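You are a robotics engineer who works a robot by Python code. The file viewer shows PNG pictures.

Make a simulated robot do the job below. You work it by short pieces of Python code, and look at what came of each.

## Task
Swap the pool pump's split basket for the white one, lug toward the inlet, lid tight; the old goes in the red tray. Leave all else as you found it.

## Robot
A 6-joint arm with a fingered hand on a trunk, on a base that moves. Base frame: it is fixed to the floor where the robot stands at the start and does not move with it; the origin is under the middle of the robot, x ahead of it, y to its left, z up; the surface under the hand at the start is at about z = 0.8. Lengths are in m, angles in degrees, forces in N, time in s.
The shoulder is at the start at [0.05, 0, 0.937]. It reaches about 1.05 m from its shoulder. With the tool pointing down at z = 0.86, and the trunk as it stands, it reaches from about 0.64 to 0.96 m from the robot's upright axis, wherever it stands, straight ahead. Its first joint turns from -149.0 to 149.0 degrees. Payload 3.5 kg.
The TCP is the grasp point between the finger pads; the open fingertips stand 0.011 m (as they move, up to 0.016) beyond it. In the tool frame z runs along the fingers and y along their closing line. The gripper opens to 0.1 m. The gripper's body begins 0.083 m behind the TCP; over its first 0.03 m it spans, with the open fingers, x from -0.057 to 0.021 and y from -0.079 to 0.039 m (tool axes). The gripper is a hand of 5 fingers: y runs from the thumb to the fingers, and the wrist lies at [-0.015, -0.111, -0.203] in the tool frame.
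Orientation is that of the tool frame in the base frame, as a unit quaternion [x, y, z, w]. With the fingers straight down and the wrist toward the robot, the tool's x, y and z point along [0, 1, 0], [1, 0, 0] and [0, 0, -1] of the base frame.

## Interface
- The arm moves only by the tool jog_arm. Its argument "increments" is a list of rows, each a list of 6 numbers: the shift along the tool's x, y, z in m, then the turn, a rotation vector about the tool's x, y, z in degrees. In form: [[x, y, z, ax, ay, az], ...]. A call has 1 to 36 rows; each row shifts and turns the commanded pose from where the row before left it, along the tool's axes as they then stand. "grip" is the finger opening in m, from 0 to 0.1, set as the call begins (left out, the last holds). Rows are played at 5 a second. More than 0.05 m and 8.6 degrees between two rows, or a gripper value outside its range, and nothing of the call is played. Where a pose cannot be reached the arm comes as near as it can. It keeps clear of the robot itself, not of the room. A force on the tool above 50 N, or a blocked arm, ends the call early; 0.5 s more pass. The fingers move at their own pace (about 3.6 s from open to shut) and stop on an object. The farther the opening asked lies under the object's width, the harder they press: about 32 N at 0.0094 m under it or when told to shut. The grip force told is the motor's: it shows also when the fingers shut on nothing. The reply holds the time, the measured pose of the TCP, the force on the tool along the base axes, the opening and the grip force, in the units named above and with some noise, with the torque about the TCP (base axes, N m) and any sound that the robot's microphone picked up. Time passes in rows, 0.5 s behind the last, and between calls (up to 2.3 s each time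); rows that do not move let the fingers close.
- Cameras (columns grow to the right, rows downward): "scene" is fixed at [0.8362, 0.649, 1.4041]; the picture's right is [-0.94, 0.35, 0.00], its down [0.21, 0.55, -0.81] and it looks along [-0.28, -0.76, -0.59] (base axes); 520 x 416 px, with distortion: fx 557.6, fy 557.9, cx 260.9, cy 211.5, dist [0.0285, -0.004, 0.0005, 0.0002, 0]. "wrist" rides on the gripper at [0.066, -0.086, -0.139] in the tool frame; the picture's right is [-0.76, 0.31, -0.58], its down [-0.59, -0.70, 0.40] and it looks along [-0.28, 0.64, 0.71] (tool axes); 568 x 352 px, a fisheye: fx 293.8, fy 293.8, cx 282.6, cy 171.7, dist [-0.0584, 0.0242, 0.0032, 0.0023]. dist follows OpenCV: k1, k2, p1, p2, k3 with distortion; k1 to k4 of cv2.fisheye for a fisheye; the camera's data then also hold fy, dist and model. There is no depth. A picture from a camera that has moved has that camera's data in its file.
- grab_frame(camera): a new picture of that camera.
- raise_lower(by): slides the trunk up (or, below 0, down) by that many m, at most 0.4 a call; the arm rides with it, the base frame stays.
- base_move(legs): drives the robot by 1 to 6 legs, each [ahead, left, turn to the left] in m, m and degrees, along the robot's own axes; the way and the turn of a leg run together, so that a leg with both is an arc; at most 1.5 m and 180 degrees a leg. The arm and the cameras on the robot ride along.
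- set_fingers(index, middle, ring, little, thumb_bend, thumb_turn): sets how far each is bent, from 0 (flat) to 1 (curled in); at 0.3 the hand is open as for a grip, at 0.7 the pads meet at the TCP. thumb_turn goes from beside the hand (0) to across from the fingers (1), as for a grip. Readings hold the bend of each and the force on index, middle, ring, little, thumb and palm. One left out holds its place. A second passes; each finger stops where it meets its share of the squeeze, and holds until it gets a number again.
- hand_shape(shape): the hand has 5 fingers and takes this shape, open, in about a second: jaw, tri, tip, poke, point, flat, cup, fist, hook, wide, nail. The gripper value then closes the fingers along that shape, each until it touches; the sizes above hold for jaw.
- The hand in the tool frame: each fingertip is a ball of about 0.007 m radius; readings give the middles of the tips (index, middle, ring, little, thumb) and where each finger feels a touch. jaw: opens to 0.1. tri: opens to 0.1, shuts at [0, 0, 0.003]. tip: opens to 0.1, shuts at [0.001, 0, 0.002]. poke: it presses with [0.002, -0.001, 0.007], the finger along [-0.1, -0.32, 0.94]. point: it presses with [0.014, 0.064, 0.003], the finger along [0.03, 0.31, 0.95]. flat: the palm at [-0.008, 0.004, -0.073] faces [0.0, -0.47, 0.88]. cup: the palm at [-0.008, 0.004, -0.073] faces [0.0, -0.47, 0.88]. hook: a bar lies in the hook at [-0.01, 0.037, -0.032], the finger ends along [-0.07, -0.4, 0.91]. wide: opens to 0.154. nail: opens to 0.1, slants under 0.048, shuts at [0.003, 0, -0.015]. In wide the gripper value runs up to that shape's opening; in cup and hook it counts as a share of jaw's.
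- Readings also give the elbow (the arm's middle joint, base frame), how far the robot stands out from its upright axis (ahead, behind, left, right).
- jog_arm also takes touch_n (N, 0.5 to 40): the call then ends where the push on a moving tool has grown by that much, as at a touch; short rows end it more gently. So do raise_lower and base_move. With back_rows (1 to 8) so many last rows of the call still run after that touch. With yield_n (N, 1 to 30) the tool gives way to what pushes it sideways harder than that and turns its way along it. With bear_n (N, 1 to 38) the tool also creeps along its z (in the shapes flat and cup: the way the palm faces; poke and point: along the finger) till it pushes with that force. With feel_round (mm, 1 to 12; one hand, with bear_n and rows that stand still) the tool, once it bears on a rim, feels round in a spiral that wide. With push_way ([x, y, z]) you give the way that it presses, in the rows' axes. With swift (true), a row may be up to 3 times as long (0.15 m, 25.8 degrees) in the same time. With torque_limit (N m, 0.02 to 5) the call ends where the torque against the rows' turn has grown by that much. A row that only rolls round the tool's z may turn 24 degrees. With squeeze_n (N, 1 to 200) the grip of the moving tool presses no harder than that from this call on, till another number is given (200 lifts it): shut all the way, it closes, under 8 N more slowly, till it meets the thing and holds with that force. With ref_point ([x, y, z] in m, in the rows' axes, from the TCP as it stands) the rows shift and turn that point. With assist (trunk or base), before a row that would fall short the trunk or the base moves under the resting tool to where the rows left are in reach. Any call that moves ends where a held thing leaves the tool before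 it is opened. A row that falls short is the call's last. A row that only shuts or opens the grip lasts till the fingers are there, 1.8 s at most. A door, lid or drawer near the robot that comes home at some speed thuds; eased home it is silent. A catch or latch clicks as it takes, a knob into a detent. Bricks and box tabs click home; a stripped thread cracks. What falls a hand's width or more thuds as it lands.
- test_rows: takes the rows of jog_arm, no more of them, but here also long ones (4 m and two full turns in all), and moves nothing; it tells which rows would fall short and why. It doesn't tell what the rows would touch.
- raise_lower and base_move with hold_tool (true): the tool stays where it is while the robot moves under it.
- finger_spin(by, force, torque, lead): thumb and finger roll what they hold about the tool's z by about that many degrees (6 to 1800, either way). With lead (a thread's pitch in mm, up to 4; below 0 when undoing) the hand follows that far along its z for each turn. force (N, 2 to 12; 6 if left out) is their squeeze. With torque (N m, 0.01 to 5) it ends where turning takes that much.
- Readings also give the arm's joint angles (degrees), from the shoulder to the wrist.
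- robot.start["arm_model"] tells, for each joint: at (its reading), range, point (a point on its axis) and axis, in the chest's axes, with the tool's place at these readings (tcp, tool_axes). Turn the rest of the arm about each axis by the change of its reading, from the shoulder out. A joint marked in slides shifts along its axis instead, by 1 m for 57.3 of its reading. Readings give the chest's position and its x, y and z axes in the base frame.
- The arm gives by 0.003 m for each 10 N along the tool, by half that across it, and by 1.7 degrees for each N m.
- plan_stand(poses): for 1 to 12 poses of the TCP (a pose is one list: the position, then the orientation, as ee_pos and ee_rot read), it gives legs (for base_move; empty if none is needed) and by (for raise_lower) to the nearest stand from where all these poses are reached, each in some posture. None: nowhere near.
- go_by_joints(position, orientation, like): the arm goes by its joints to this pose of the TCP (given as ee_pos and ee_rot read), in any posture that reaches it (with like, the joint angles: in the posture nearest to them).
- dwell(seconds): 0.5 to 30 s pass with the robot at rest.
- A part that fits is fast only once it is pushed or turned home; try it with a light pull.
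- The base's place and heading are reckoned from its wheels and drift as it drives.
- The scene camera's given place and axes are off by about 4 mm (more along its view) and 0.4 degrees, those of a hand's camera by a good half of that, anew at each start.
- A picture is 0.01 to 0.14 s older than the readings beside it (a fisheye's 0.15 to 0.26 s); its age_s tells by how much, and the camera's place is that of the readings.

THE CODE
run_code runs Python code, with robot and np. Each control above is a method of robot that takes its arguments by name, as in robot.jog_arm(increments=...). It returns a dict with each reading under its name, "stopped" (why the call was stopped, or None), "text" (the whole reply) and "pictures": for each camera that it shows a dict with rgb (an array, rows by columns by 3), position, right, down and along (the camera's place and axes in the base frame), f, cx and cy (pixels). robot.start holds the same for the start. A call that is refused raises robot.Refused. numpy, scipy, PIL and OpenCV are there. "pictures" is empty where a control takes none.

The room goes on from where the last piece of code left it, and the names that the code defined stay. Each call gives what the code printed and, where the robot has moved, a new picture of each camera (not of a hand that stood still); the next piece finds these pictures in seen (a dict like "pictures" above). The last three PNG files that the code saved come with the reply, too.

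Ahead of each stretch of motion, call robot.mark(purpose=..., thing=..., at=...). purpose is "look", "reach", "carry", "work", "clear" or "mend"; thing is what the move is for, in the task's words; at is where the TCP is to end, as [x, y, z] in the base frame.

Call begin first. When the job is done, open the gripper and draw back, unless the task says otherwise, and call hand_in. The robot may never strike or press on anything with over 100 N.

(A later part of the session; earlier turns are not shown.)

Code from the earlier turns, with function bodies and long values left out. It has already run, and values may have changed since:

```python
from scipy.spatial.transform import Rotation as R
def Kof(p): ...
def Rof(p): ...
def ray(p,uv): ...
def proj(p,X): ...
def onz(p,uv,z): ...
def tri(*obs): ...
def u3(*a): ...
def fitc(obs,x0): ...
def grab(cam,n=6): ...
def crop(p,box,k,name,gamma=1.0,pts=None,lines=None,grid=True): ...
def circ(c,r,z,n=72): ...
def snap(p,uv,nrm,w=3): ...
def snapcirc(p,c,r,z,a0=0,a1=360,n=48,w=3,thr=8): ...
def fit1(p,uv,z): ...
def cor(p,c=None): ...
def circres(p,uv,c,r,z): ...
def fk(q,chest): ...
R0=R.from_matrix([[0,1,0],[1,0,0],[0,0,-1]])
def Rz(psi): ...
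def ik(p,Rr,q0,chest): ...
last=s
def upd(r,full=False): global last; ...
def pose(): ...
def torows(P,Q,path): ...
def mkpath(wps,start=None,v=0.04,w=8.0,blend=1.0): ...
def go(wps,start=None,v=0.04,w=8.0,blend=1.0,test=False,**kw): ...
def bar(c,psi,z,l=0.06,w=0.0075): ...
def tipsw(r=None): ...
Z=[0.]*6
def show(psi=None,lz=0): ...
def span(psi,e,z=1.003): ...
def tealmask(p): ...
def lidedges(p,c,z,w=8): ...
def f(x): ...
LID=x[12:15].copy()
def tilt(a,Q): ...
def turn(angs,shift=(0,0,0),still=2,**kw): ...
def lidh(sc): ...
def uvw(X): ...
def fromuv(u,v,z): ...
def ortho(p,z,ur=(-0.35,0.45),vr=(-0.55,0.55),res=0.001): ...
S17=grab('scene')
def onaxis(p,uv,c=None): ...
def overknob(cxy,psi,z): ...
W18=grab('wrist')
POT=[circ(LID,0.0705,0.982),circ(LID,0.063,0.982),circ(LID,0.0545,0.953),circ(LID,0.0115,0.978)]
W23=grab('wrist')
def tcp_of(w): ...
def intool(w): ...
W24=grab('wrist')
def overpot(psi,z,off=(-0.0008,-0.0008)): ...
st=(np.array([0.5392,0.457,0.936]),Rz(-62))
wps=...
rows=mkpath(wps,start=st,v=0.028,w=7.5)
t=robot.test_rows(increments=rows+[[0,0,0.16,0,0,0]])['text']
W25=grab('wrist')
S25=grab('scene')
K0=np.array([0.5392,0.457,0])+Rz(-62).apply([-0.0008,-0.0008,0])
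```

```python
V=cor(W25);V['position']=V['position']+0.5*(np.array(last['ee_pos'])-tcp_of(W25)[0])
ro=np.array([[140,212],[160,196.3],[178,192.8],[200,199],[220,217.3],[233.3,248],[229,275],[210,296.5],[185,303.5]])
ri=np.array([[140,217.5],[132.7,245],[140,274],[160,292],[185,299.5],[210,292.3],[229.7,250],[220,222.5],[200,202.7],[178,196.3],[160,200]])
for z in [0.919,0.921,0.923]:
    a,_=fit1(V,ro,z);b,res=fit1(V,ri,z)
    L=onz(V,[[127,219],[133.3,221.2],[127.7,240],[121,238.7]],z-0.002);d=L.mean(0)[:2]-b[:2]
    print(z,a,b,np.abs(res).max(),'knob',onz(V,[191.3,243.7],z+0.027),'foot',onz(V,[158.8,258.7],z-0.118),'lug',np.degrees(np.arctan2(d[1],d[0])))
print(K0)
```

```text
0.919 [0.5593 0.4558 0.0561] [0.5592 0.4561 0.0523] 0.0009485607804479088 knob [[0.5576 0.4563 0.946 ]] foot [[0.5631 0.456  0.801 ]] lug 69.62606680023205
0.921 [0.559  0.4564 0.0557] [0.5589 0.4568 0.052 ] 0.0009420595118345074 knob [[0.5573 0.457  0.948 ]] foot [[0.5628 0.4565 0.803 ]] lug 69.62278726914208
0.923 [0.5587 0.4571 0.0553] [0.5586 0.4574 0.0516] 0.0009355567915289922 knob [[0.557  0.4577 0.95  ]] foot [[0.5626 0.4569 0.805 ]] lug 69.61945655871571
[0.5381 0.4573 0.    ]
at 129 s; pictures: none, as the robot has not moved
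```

```python
robot.mark(purpose='mend',thing='white basket',at=[0.559,0.458,0.936])
st=(np.array([0.547,0.4438,1.0553]),R.from_quat(last['ee_rot']))
go([([0.5585,0.4585,0.975],Rz(-60))],start=st,v=0.018,w=5,grip=0.044)
W26=grab('wrist');W26=grab('wrist');L26=last
def rimfit(w,c0,z,name='a.png',box=(135,150,320,330)):
    T=intool(w);c=np.array(c0,float)
    for it,ww in enumerate([2.5,2,1.5]):
        e=np.vstack([snapcirc(T,c,0.0508,z,a0,a1,n=24,w=ww,thr=12) for a0,a1 in [(-130,-20),(-20,100)]])
        b,res=fit1(T,e,z);c=b[:2]
    crop(T,box,7,name,0.9,None,[circ(c,b[2],z),circ(c,0.011,z-0.027),circ(c,0.005,z+0.118)])
    return b,np.median(np.abs(res))
def lugaz(w,c,z):
    T=intool(w);a=w['rgb'].astype(float);m=np.clip((a[...,0]-a[...,1]-15)/60,0,1)
    ys,xs=np.nonzero(m>0);X=onz(T,np.c_[xs,ys],z+0.004)[:,:2]-c[:2];rr=np.linalg.norm(X,axis=1);ok=(rr>0.05)&(rr<0.068)&(m[ys,xs]>0.5)
    az=np.degrees(np.arctan2(X[ok,0],X[ok,1]));return az.mean(),np.percentile(az,[1,99])
print(rimfit(W23,[-0.002,-0.0023],0.055),lugaz(W23,np.array([-0.002,-0.0023]),0.055))
b,e=rimfit(W26,[-0.001,-0.001],0.054);print(b,e,lugaz(W26,b,0.054),tcp_of(W26)[0])
```

```text
t 130.6 pos [0.5561 0.4583 0.9741] ypr [-59.7   0.2  -0.2] F [0.8, -0.7, -0.4] M [-0.01, 0.03, 0.0] open 0.0409 gf 0.1 ff [0.0, 0.0, 0.0, 0.0, 0.0, 0.0] stop None
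   > joints allow a turn about the tool's z of: [30.0, -230.0]
(array([-0.0024, -0.0021,  0.0511]), np.float64(0.00010613527206571396)) (np.float64(127.6131400732182), array([118.3275, 136.3237]))
[-0.0044 -0.0005  0.0521] 0.00033104220875616874 (np.float64(130.05803774790573), array([121.3232, 138.6028])) [0.5571 0.4588 0.9758]
at 131 s; pictures: scene, wrist, a.png
```

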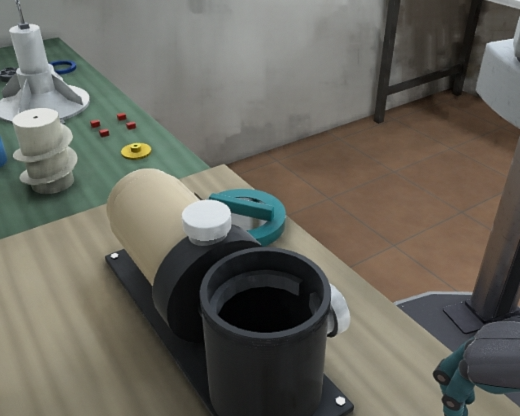

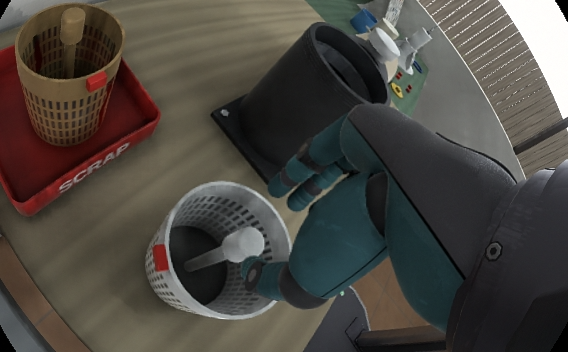

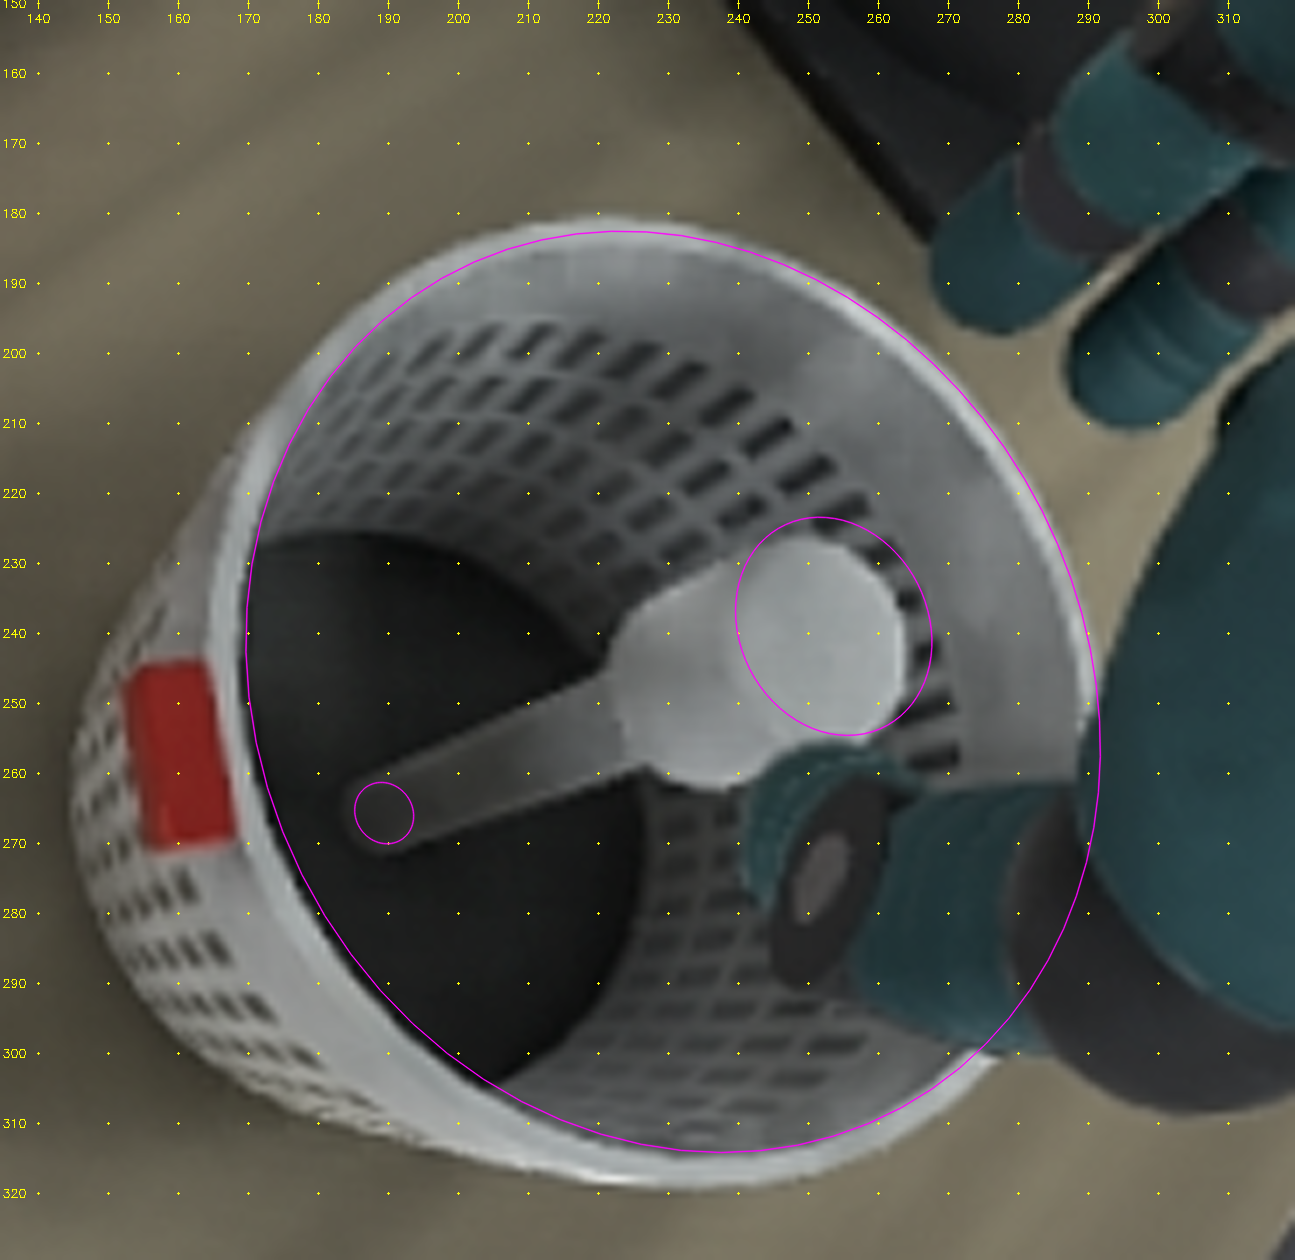

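```python
print(onz(intool(W26),[250.7,240.7],0.028))
upd(robot.jog_arm(increments=[[-0.0007,-0.0009,0.009,0,0,0],[-0.0007,-0.0009,0.012,0,0,0],[0,0,0.012,0,0,0],[0,0,0.009,0,0,0]],grip=0.034))
assert not last['stopped'] and max(last['finger forces'])<1
upd(robot.jog_arm(increments=[Z]*5,grip=0.0,squeeze_n=24),True)
W27=grab('wrist');L27=last
crop(cor(W27),(140,150,330,330),7,'a.png',0.9)
```

```text
[[-0.0031 -0.0025  0.028 ]]
t 131.9 pos [0.5568 0.4585 0.9337] ypr [-59.7   0.1  -0.1] F [-0.5, 0.4, 0.1] M [0.03, 0.01, 0.01] open 0.0328 gf 0.1 ff [0.0, 0.0, 0.0, 0.0, 0.1, 0.0] stop None
   > joints allow a turn about the tool's z of: [30.0, -240.0]
t: 134.0
ee_pos: [0.5569, 0.4585, 0.9337]
ee_rot: [0.965, 0.261, -0.002, -0.001]
ft_force: [-0.5, -0.3, 0.4]
mean force: [-0.05, 0.06, 0.14]
moment: [-0.04, 0.03, 0.0]
opening: 0.0136
grasp_force: 17.1
shape: jaw
bend: [0.65, 0.64, 0.7, 0.69, 0.64, 1.0]
finger forces: [7.6, 6.7, 0.0, 0.0, 14.4, 0.0]
fingertips: [[0.0073, 0.0142, 0.0025], [-0.0114, 0.0134, 0.0042], [-0.0272, 0.0079, -0.0001], [-0.0416, 0.0112, -0.0119], [0.0013, -0.0154, 0.0032]]
touch: [[0.0052, 0.0096, 0.0026], [-0.009, 0.0097, 0.0044], -, -, [0.0003, -0.0092, 0.0032]]
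joint angles: [-51.2, 85.1, 0.0, 12.7, -34.4, -98.4, 109.8]
elbow: [0.4263, 0.4685, 1.1458]
joints allow a turn about the tool's z of: [30.0, -240.0]
trunk travel left (down, up): [-0.692, 0.018]
robot x, y, heading: [0.0002, -0.0013, -0.0]
stands out: [0.595, 0.31, 0.61, 0.31]
chest position: [-0.0018, 0.0019, 1.1971]
chest axes: [[1.0, 0.0, 0.0009], [0.0, 1.0, -0.0018], [-0.0009, 0.0018, 1.0]]
at 134 s; pictures: scene, wrist, a.png
```

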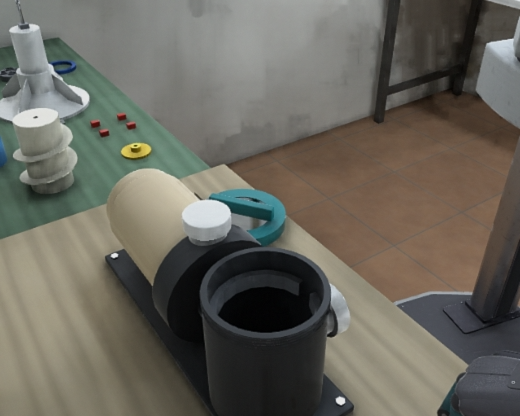

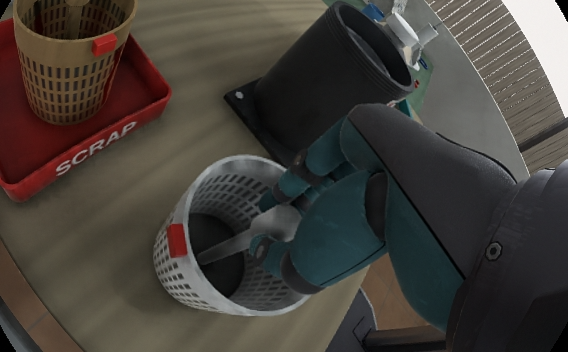

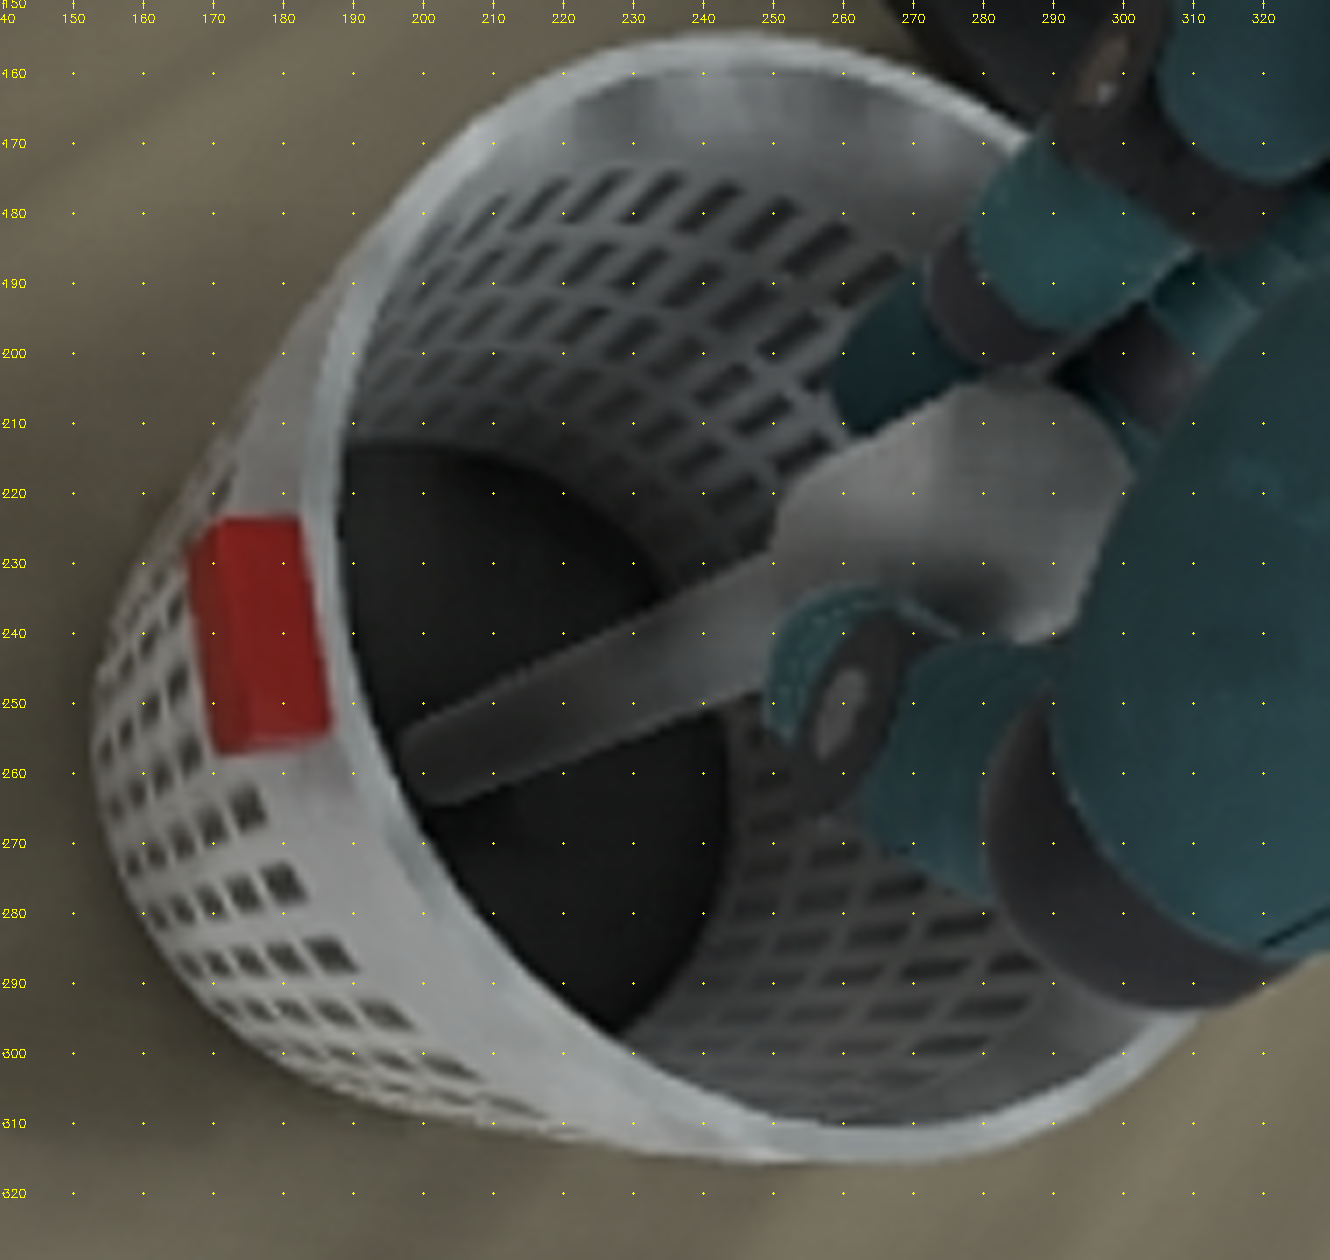

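```python
robot.mark(purpose='carry',thing='white basket',at=[0.668,0.229,0.964])
upd(robot.jog_arm(increments=[[0,0,-d,0,0,0] for d in [0.001,0.002,0.003,0.003,0.003]]),True)
W28=grab('wrist');W28=grab('wrist');L28=last
crop(cor(W28),(140,150,330,330),7,'a.png',0.9)
```

```text
t: 135.5
ee_pos: [0.5558, 0.4584, 0.9465]
ee_rot: [0.965, 0.261, -0.002, -0.001]
ft_force: [-0.1, -0.4, -1.0]
moment: [0.01, -0.03, 0.01]
opening: 0.0119
grasp_force: 24.3
shape: jaw
bend: [0.64, 0.65, 0.7, 0.69, 0.65, 1.0]
finger forces: [11.3, 7.4, 0.1, 0.1, 19.2, 0.1]
fingertips: [[0.0059, 0.0145, 0.0042], [-0.0114, 0.0131, 0.0038], [-0.0272, 0.0079, -0.0001], [-0.0416, 0.0112, -0.0119], [0.0011, -0.0134, 0.002]]
touch: [[0.0042, 0.0105, 0.0039], [-0.0088, 0.0107, 0.0045], -, -, [0.0003, -0.0085, 0.003]]
joint angles: [-51.2, 86.1, 0.0, 12.7, -34.5, -99.2, 109.3]
elbow: [0.4265, 0.4705, 1.1562]
joints allow a turn about the tool's z of: [30.0, -240.0]
trunk travel left (down, up): [-0.692, 0.018]
robot x, y, heading: [0.0002, -0.0013, -0.0]
stands out: [0.595, 0.31, 0.611, 0.31]
chest position: [-0.0017, 0.0019, 1.1971]
chest axes: [[1.0, 0.0, 0.0008], [0.0, 1.0, -0.0019], [-0.0008, 0.0019, 1.0]]
at 135 s; pictures: scene, wrist, a.png
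```

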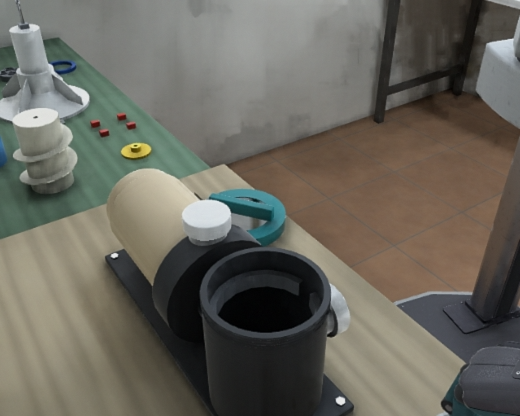

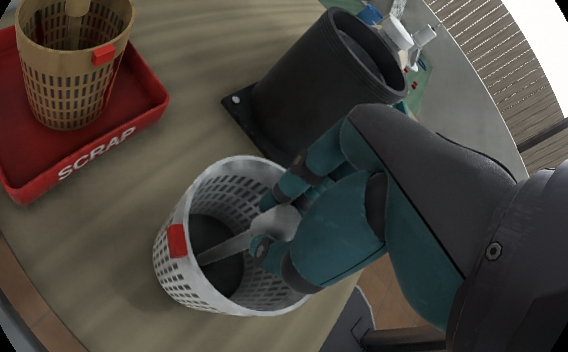

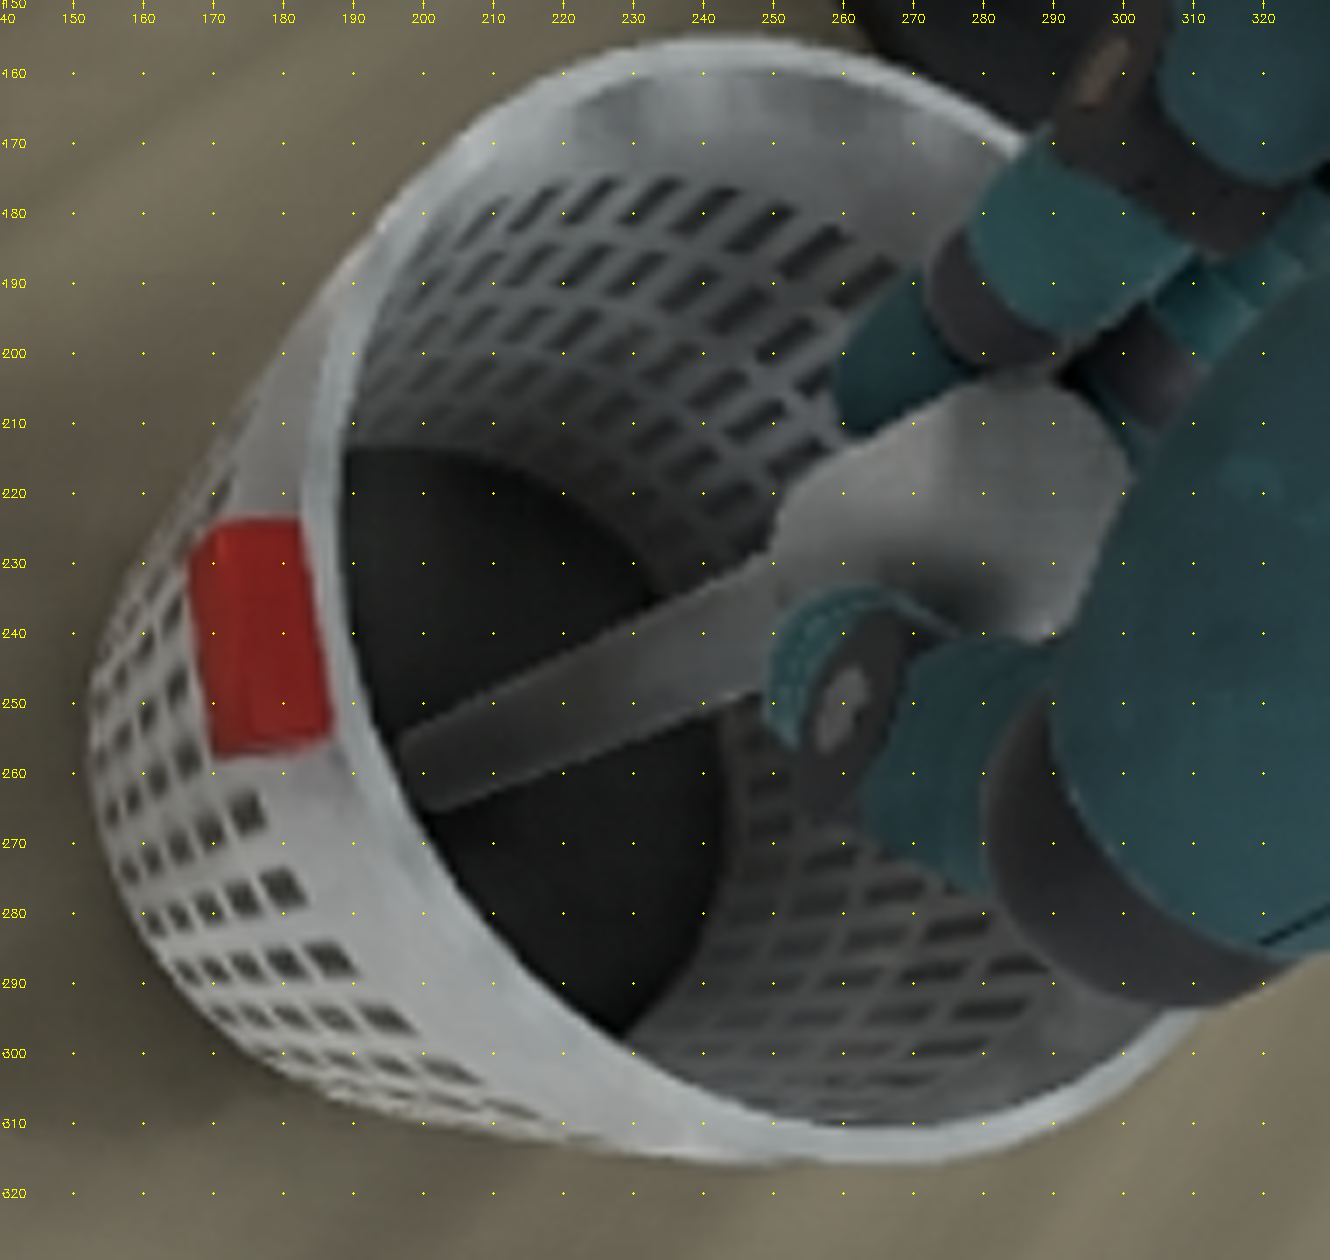

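```python
st=(np.array([0.5565,0.4585,0.946]),Rz(-59.8));off=(-0.002,-0.0005)
wps=[([0.5565,0.455,0.99],Rz(-25)),([0.565,0.435,1.09],Rz(3)),([0.598,0.372,1.143],Rz(25)),overpot(61,1.143,off),overpot(63,1.122,off)]
rows=mkpath(wps,start=st,v=0.02,w=5.5,blend=1.5)
t=robot.test_rows(increments=rows+[[0,0,0.16,0,0,0]])['text'];print(len(rows),t)
assert t.startswith('every')
upd(robot.jog_arm(increments=rows))
W29=grab('wrist');W29=grab('wrist');S29=grab('scene');L29=last
crop(cor(W29),(90,140,330,352),6,'a.png',0.9,None,POT[:3]);crop(cor(S29),(170,130,360,360),6,'b.png',0.8,None,POT[:2]+[circ(LID,0.054,1.122-0.013),circ(LID,0.049,1.122-0.134)])
```

```text
28 every row is in reach
fingertips at the last pose, as now bent (base frame): [[0.667, 0.245, 0.956], [0.682, 0.236, 0.956], [0.693, 0.225, 0.96], [0.708, 0.219, 0.971], [0.659, 0.218, 0.958]]
t 141.6 pos [0.6663 0.23   1.1204] ypr [62.8 -0.2 -0.1] F [-0.1, -0.4, -0.4] M [-0.02, 0.03, 0.0] open 0.0102 gf 24.0 ff [14.6, 10.6, 0.0, 0.1, 21.0, 0.0] stop None
   > touch: [[0.003, 0.0104, 0.0031], [-0.0088, 0.0108, 0.0044], -, -, [-0.0002, -0.01, 0.0036]]
   > joints allow a turn about the tool's z of: [150.0, -10.0]
at 142 s; pictures: scene, wrist, a.png, b.png
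```

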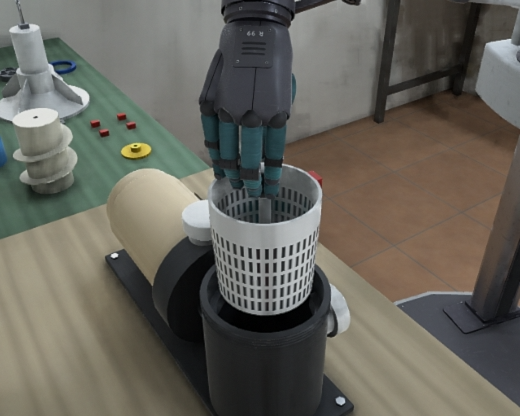

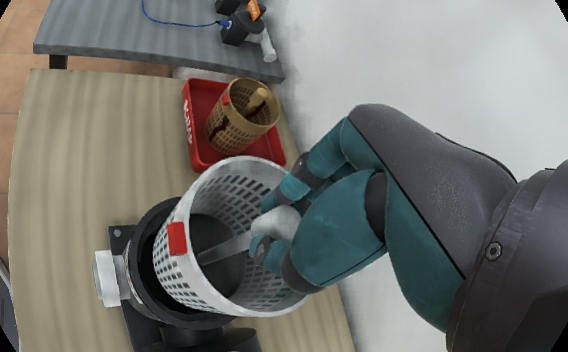

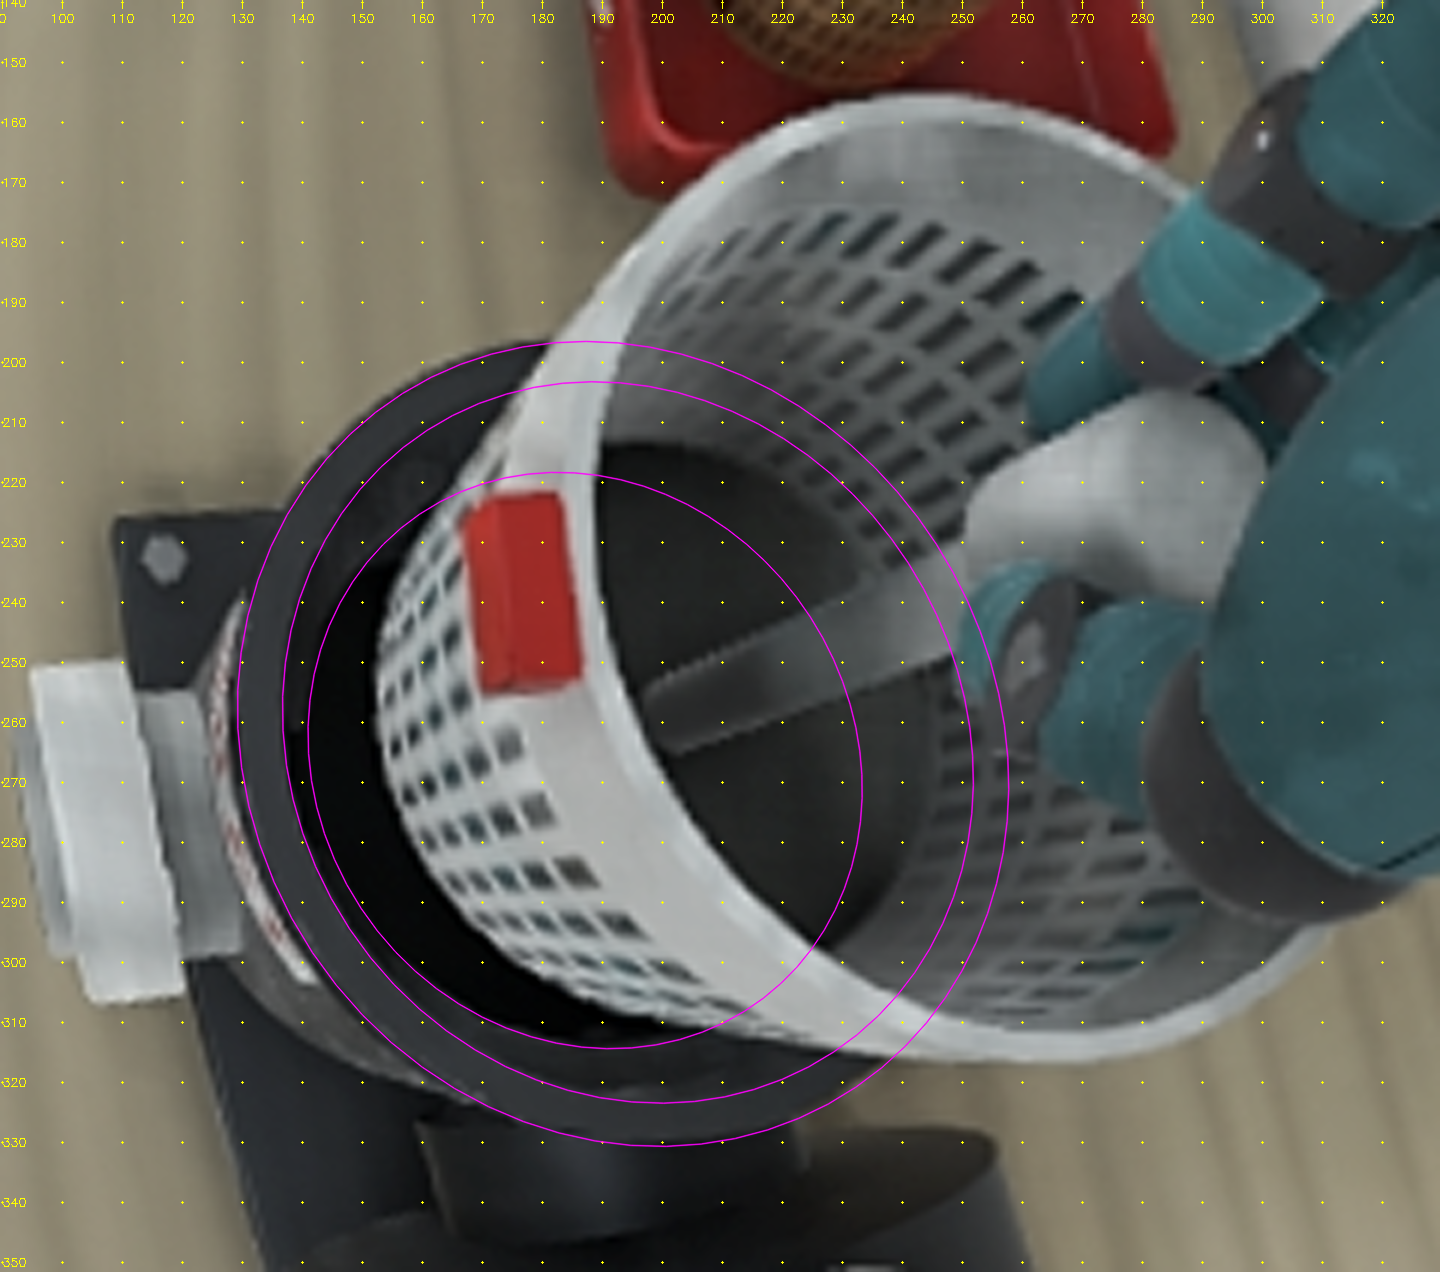

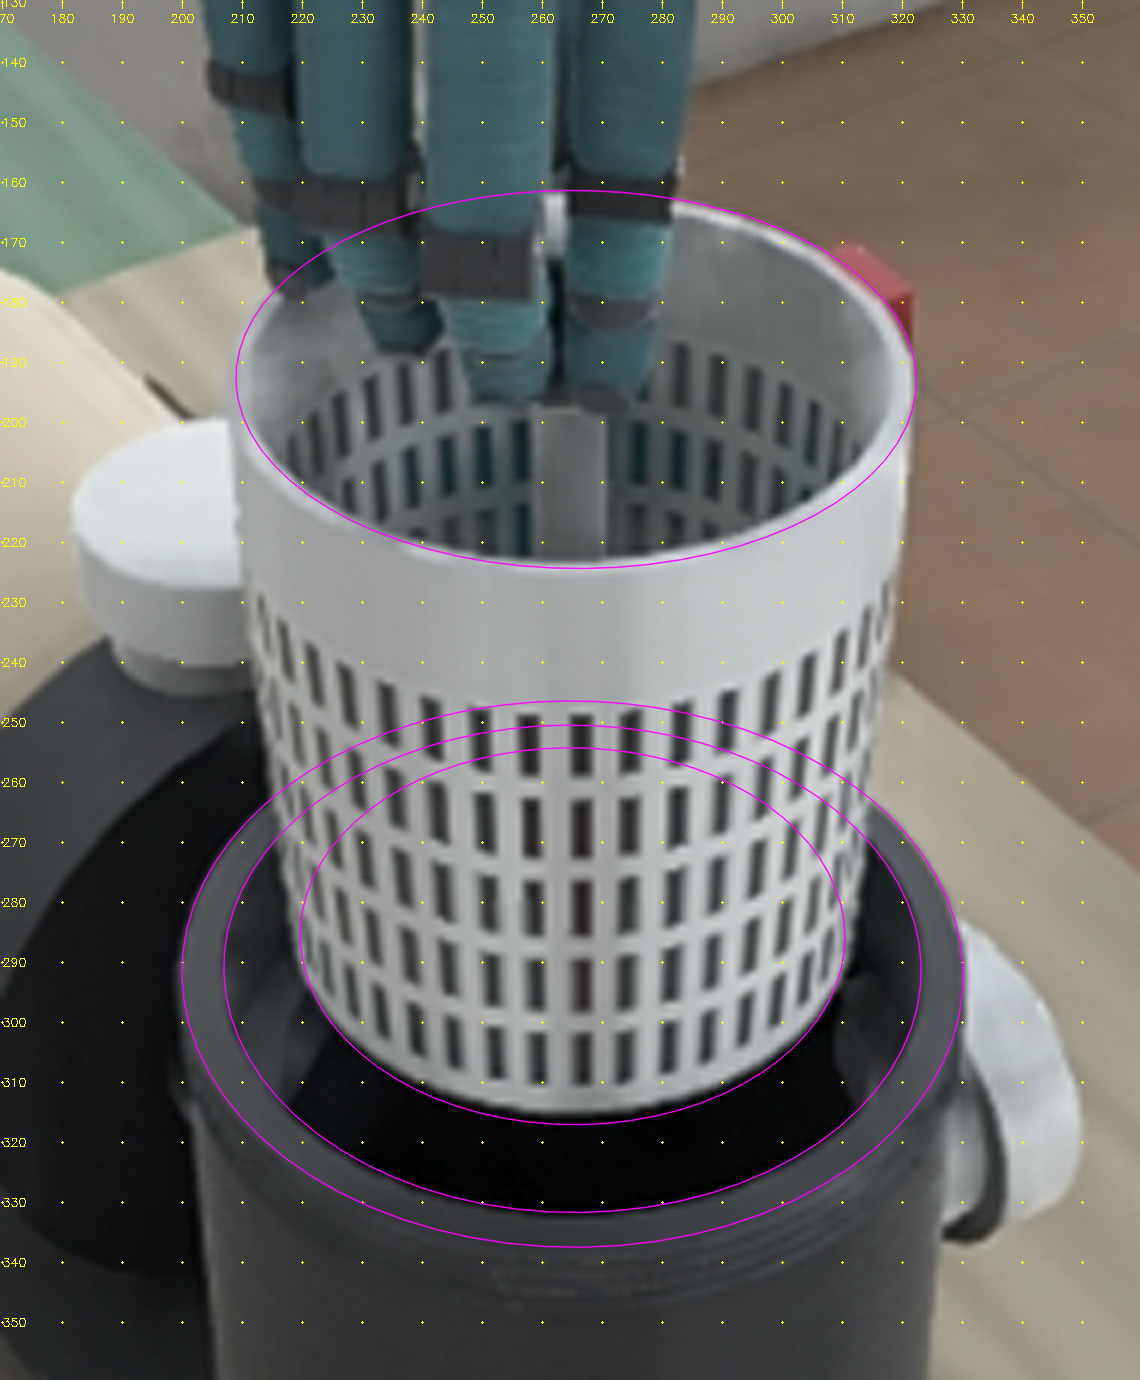

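```python
b,e=rimfit(W29,[-0.0025,-0.0005],0.0135,box=(140,140,330,330));az=lugaz(W29,b,0.0135);print(b,e,az)
X=uvw(onz(cor(S29),[[308,171.3],[312.3,170],[321.8,178.3],[317.7,180]],1.107));print(X,np.degrees(np.arctan2(X[:,1],X[:,0]))%360+13)
psi=float(np.clip(192.4-az[0],61,66));print(psi)
go([overpot(psi,0.986,off)],start=overpot(63,1.122,off),v=0.014,blend=1.0)
W30=grab('wrist');W30=grab('wrist');S30=grab('scene',12);L30=last
crop(cor(W30),(90,110,330,352),5,'b.png',0.8);crop(cor(S30),(195,235,340,345),10,'c.png',0.6)
```

```text
[-0.0044  0.0012  0.0515] 2.8199528017830433e-05 (np.float64(80.0611994394821), array([  6.2007, 134.6758]))
[[-0.0569 -0.0069  1.107 ]
 [-0.062  -0.0064  1.107 ]
 [-0.0601  0.0112  1.107 ]
 [-0.0547  0.0114  1.107 ]] [199.9135 198.9256 182.4369 181.2549]
66.0
t 144.3 pos [0.6665 0.229  0.9843] ypr [65.5 -0.  -0.1] F [-0.1, -0.4, -1.6] M [0.01, -0.04, 0.02] open 0.0104 gf 24.2 ff [13.0, 10.7, 0.1, 0.0, 19.9, 0.0] stop None
   > touch: [[0.0027, 0.0105, 0.0026], [-0.0089, 0.01, 0.0039], -, -, [-0.0013, -0.0099, 0.0032]]
   > joints allow a turn about the tool's z of: [170.0, -80.0]
at 144 s; pictures: scene, wrist, a.png, b.png, c.png
```

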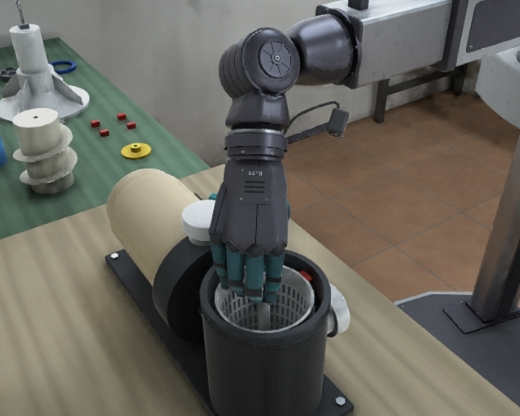

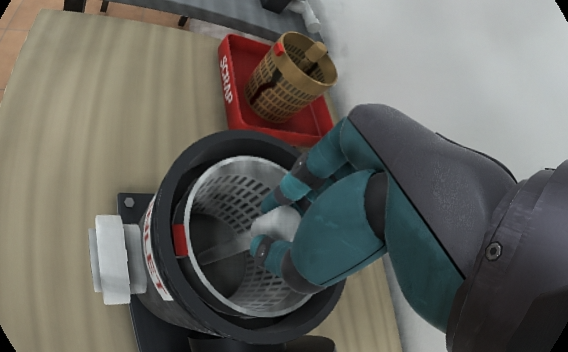

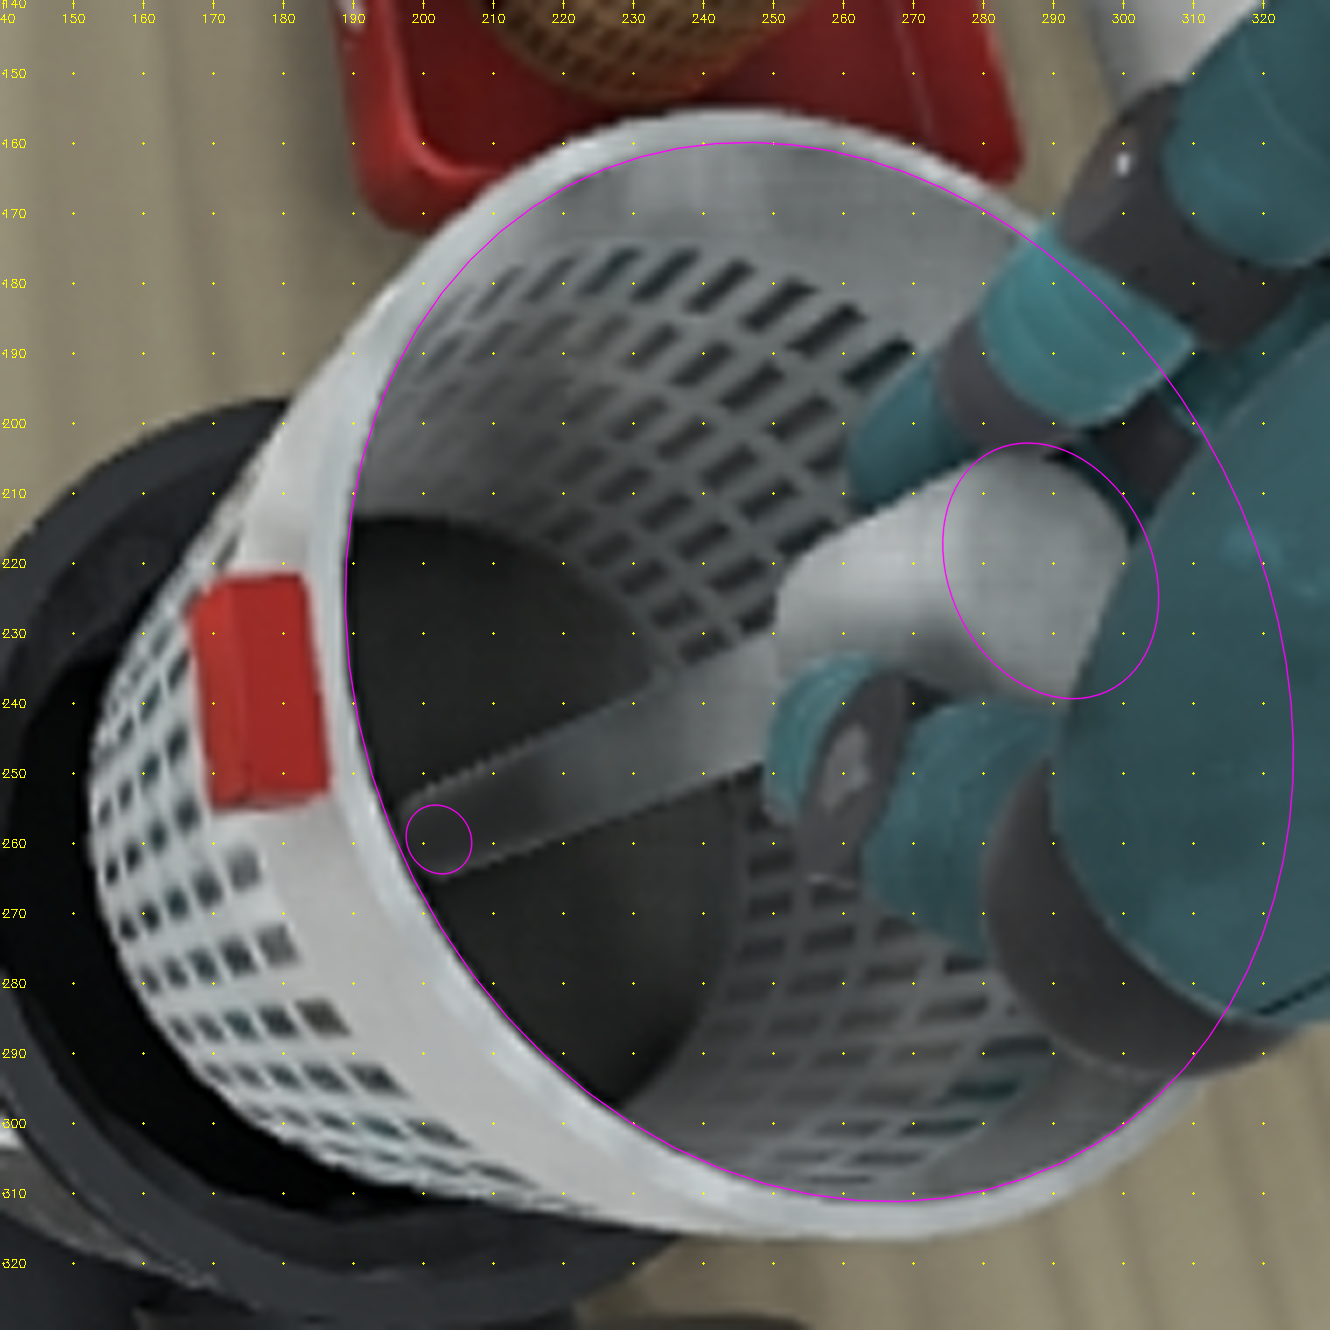

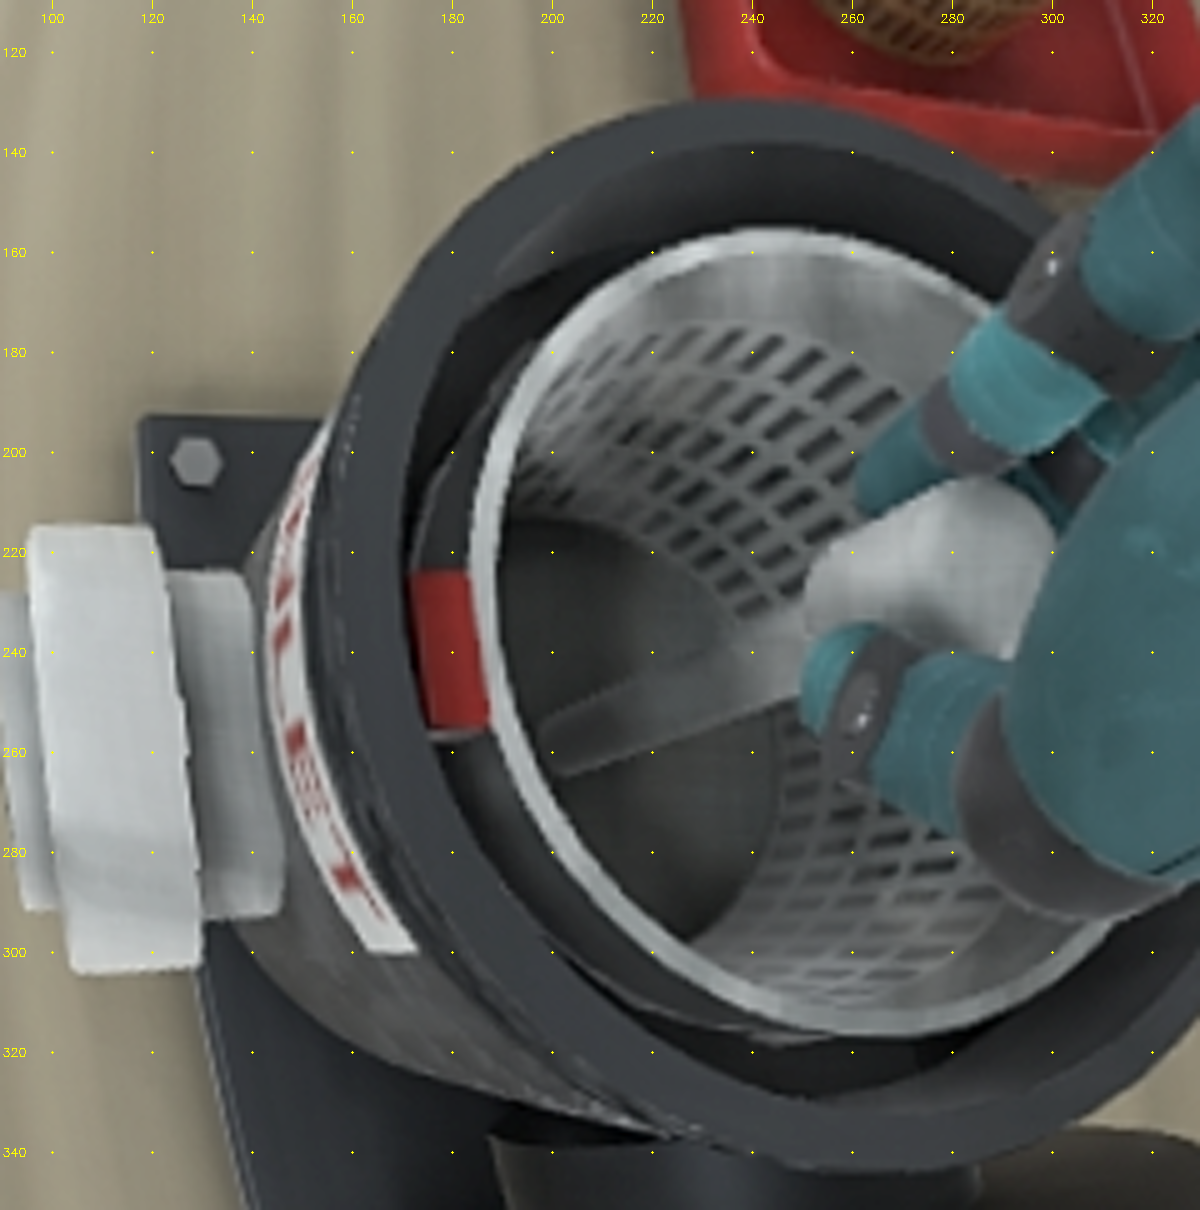

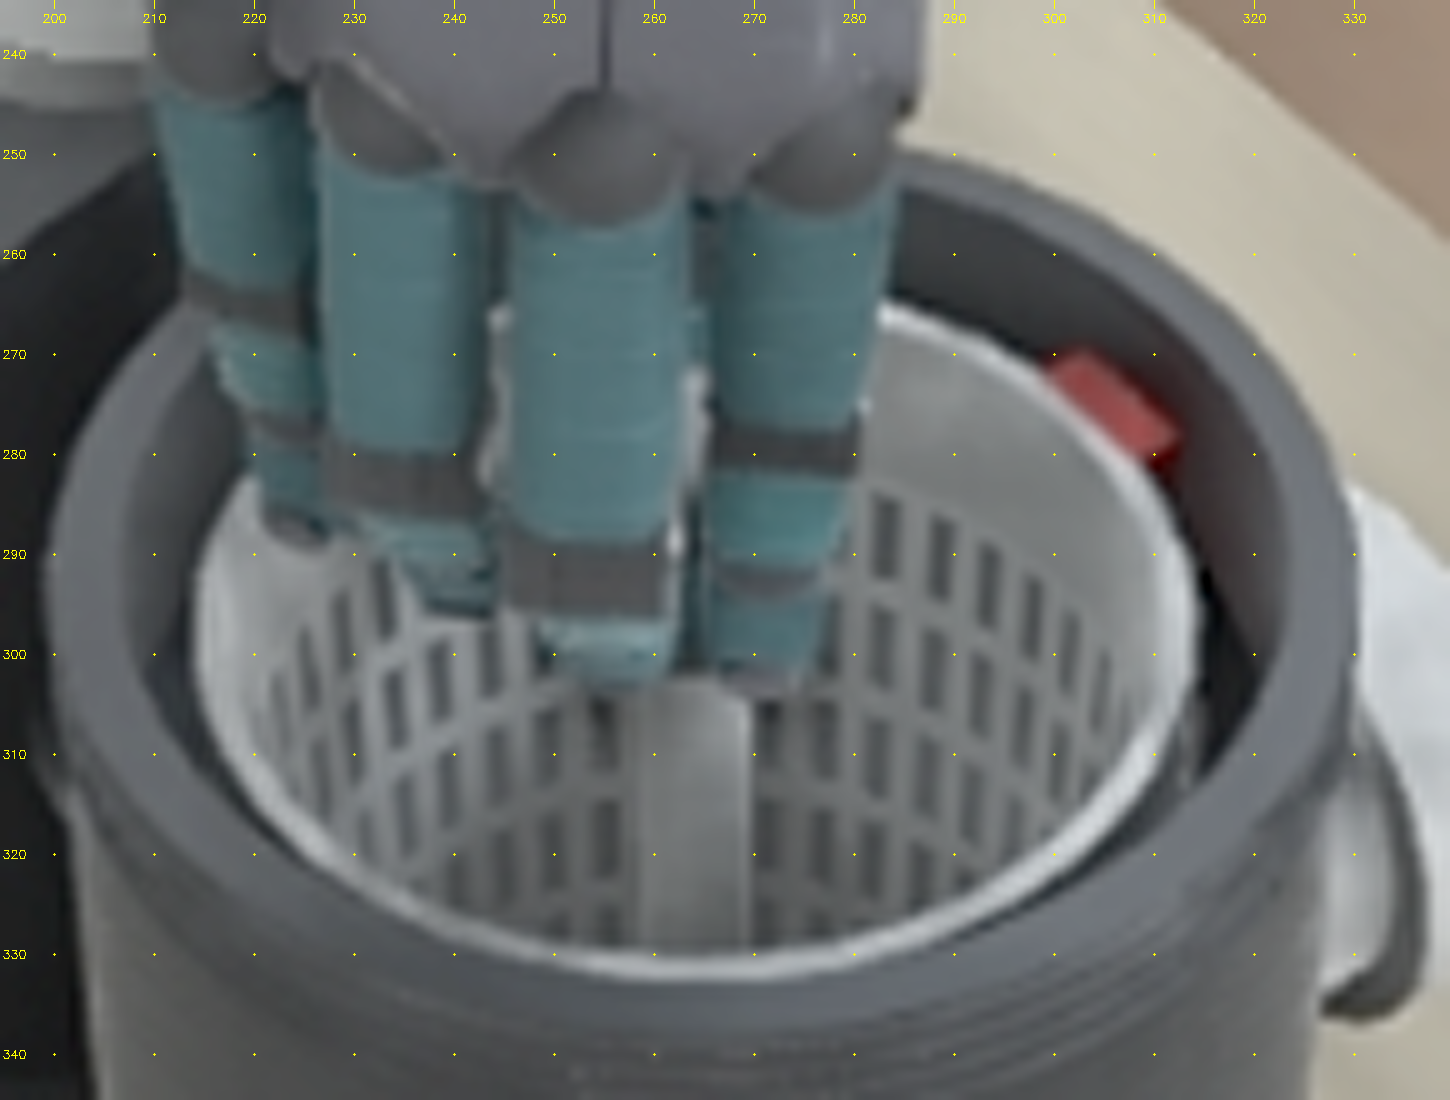

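```python
X=uvw(onz(cor(S30),[[299,271.5],[303.5,269.2],[313,278.2],[308.5,281]],0.9685));print(X,np.degrees(np.arctan2(X[:,1],X[:,0]))%360+13)
upd(robot.jog_arm(increments=[[0.0006,0,0.003,0,0,0.4]]+[[0,0,0.003,0,0,0]]*9,touch_n=5))
W31=grab('wrist');W31=grab('wrist');S31=grab('scene',12);L31=last
crop(cor(W31),(90,110,330,352),5,'b.png',0.8);crop(cor(S31),(195,235,340,345),10,'c.png',0.6);crop(cor(S17),(195,235,340,345),10,'a.png',0.6)
```

```text
[[-0.056  -0.0116  0.9685]
 [-0.0628 -0.0119  0.9685]
 [-0.0624  0.0064  0.9685]
 [-0.0553  0.0072  0.9685]] [204.7401 203.7272 187.1465 185.5614]
t 146.7 pos [0.6664 0.2314 0.9621] ypr [65.5 -0.  -0.1] F [-0.2, 0.6, 1.3] M [-0.02, 0.01, 0.01] open 0.0107 gf 24.0 ff [13.1, 11.1, 0.0, 0.0, 20.8, 0.0] stop stopped in row 10: the force on the tool changed by as much as was asked; the commanded pose now lies on the row's line, as far along as the tool got
   > touch: [[0.0026, 0.0094, 0.0029], [-0.0088, 0.0104, 0.0033], -, -, [-0.0002, -0.0102, 0.0026]]
   > joints allow a turn about the tool's z of: [170.0, -90.0]
   > stopped in row 10: the force on the tool changed by as much as was asked; the commanded pose now lies on the row's line, as far along as the tool got
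at 147 s; pictures: scene, wrist, b.png, c.png, a.png
```

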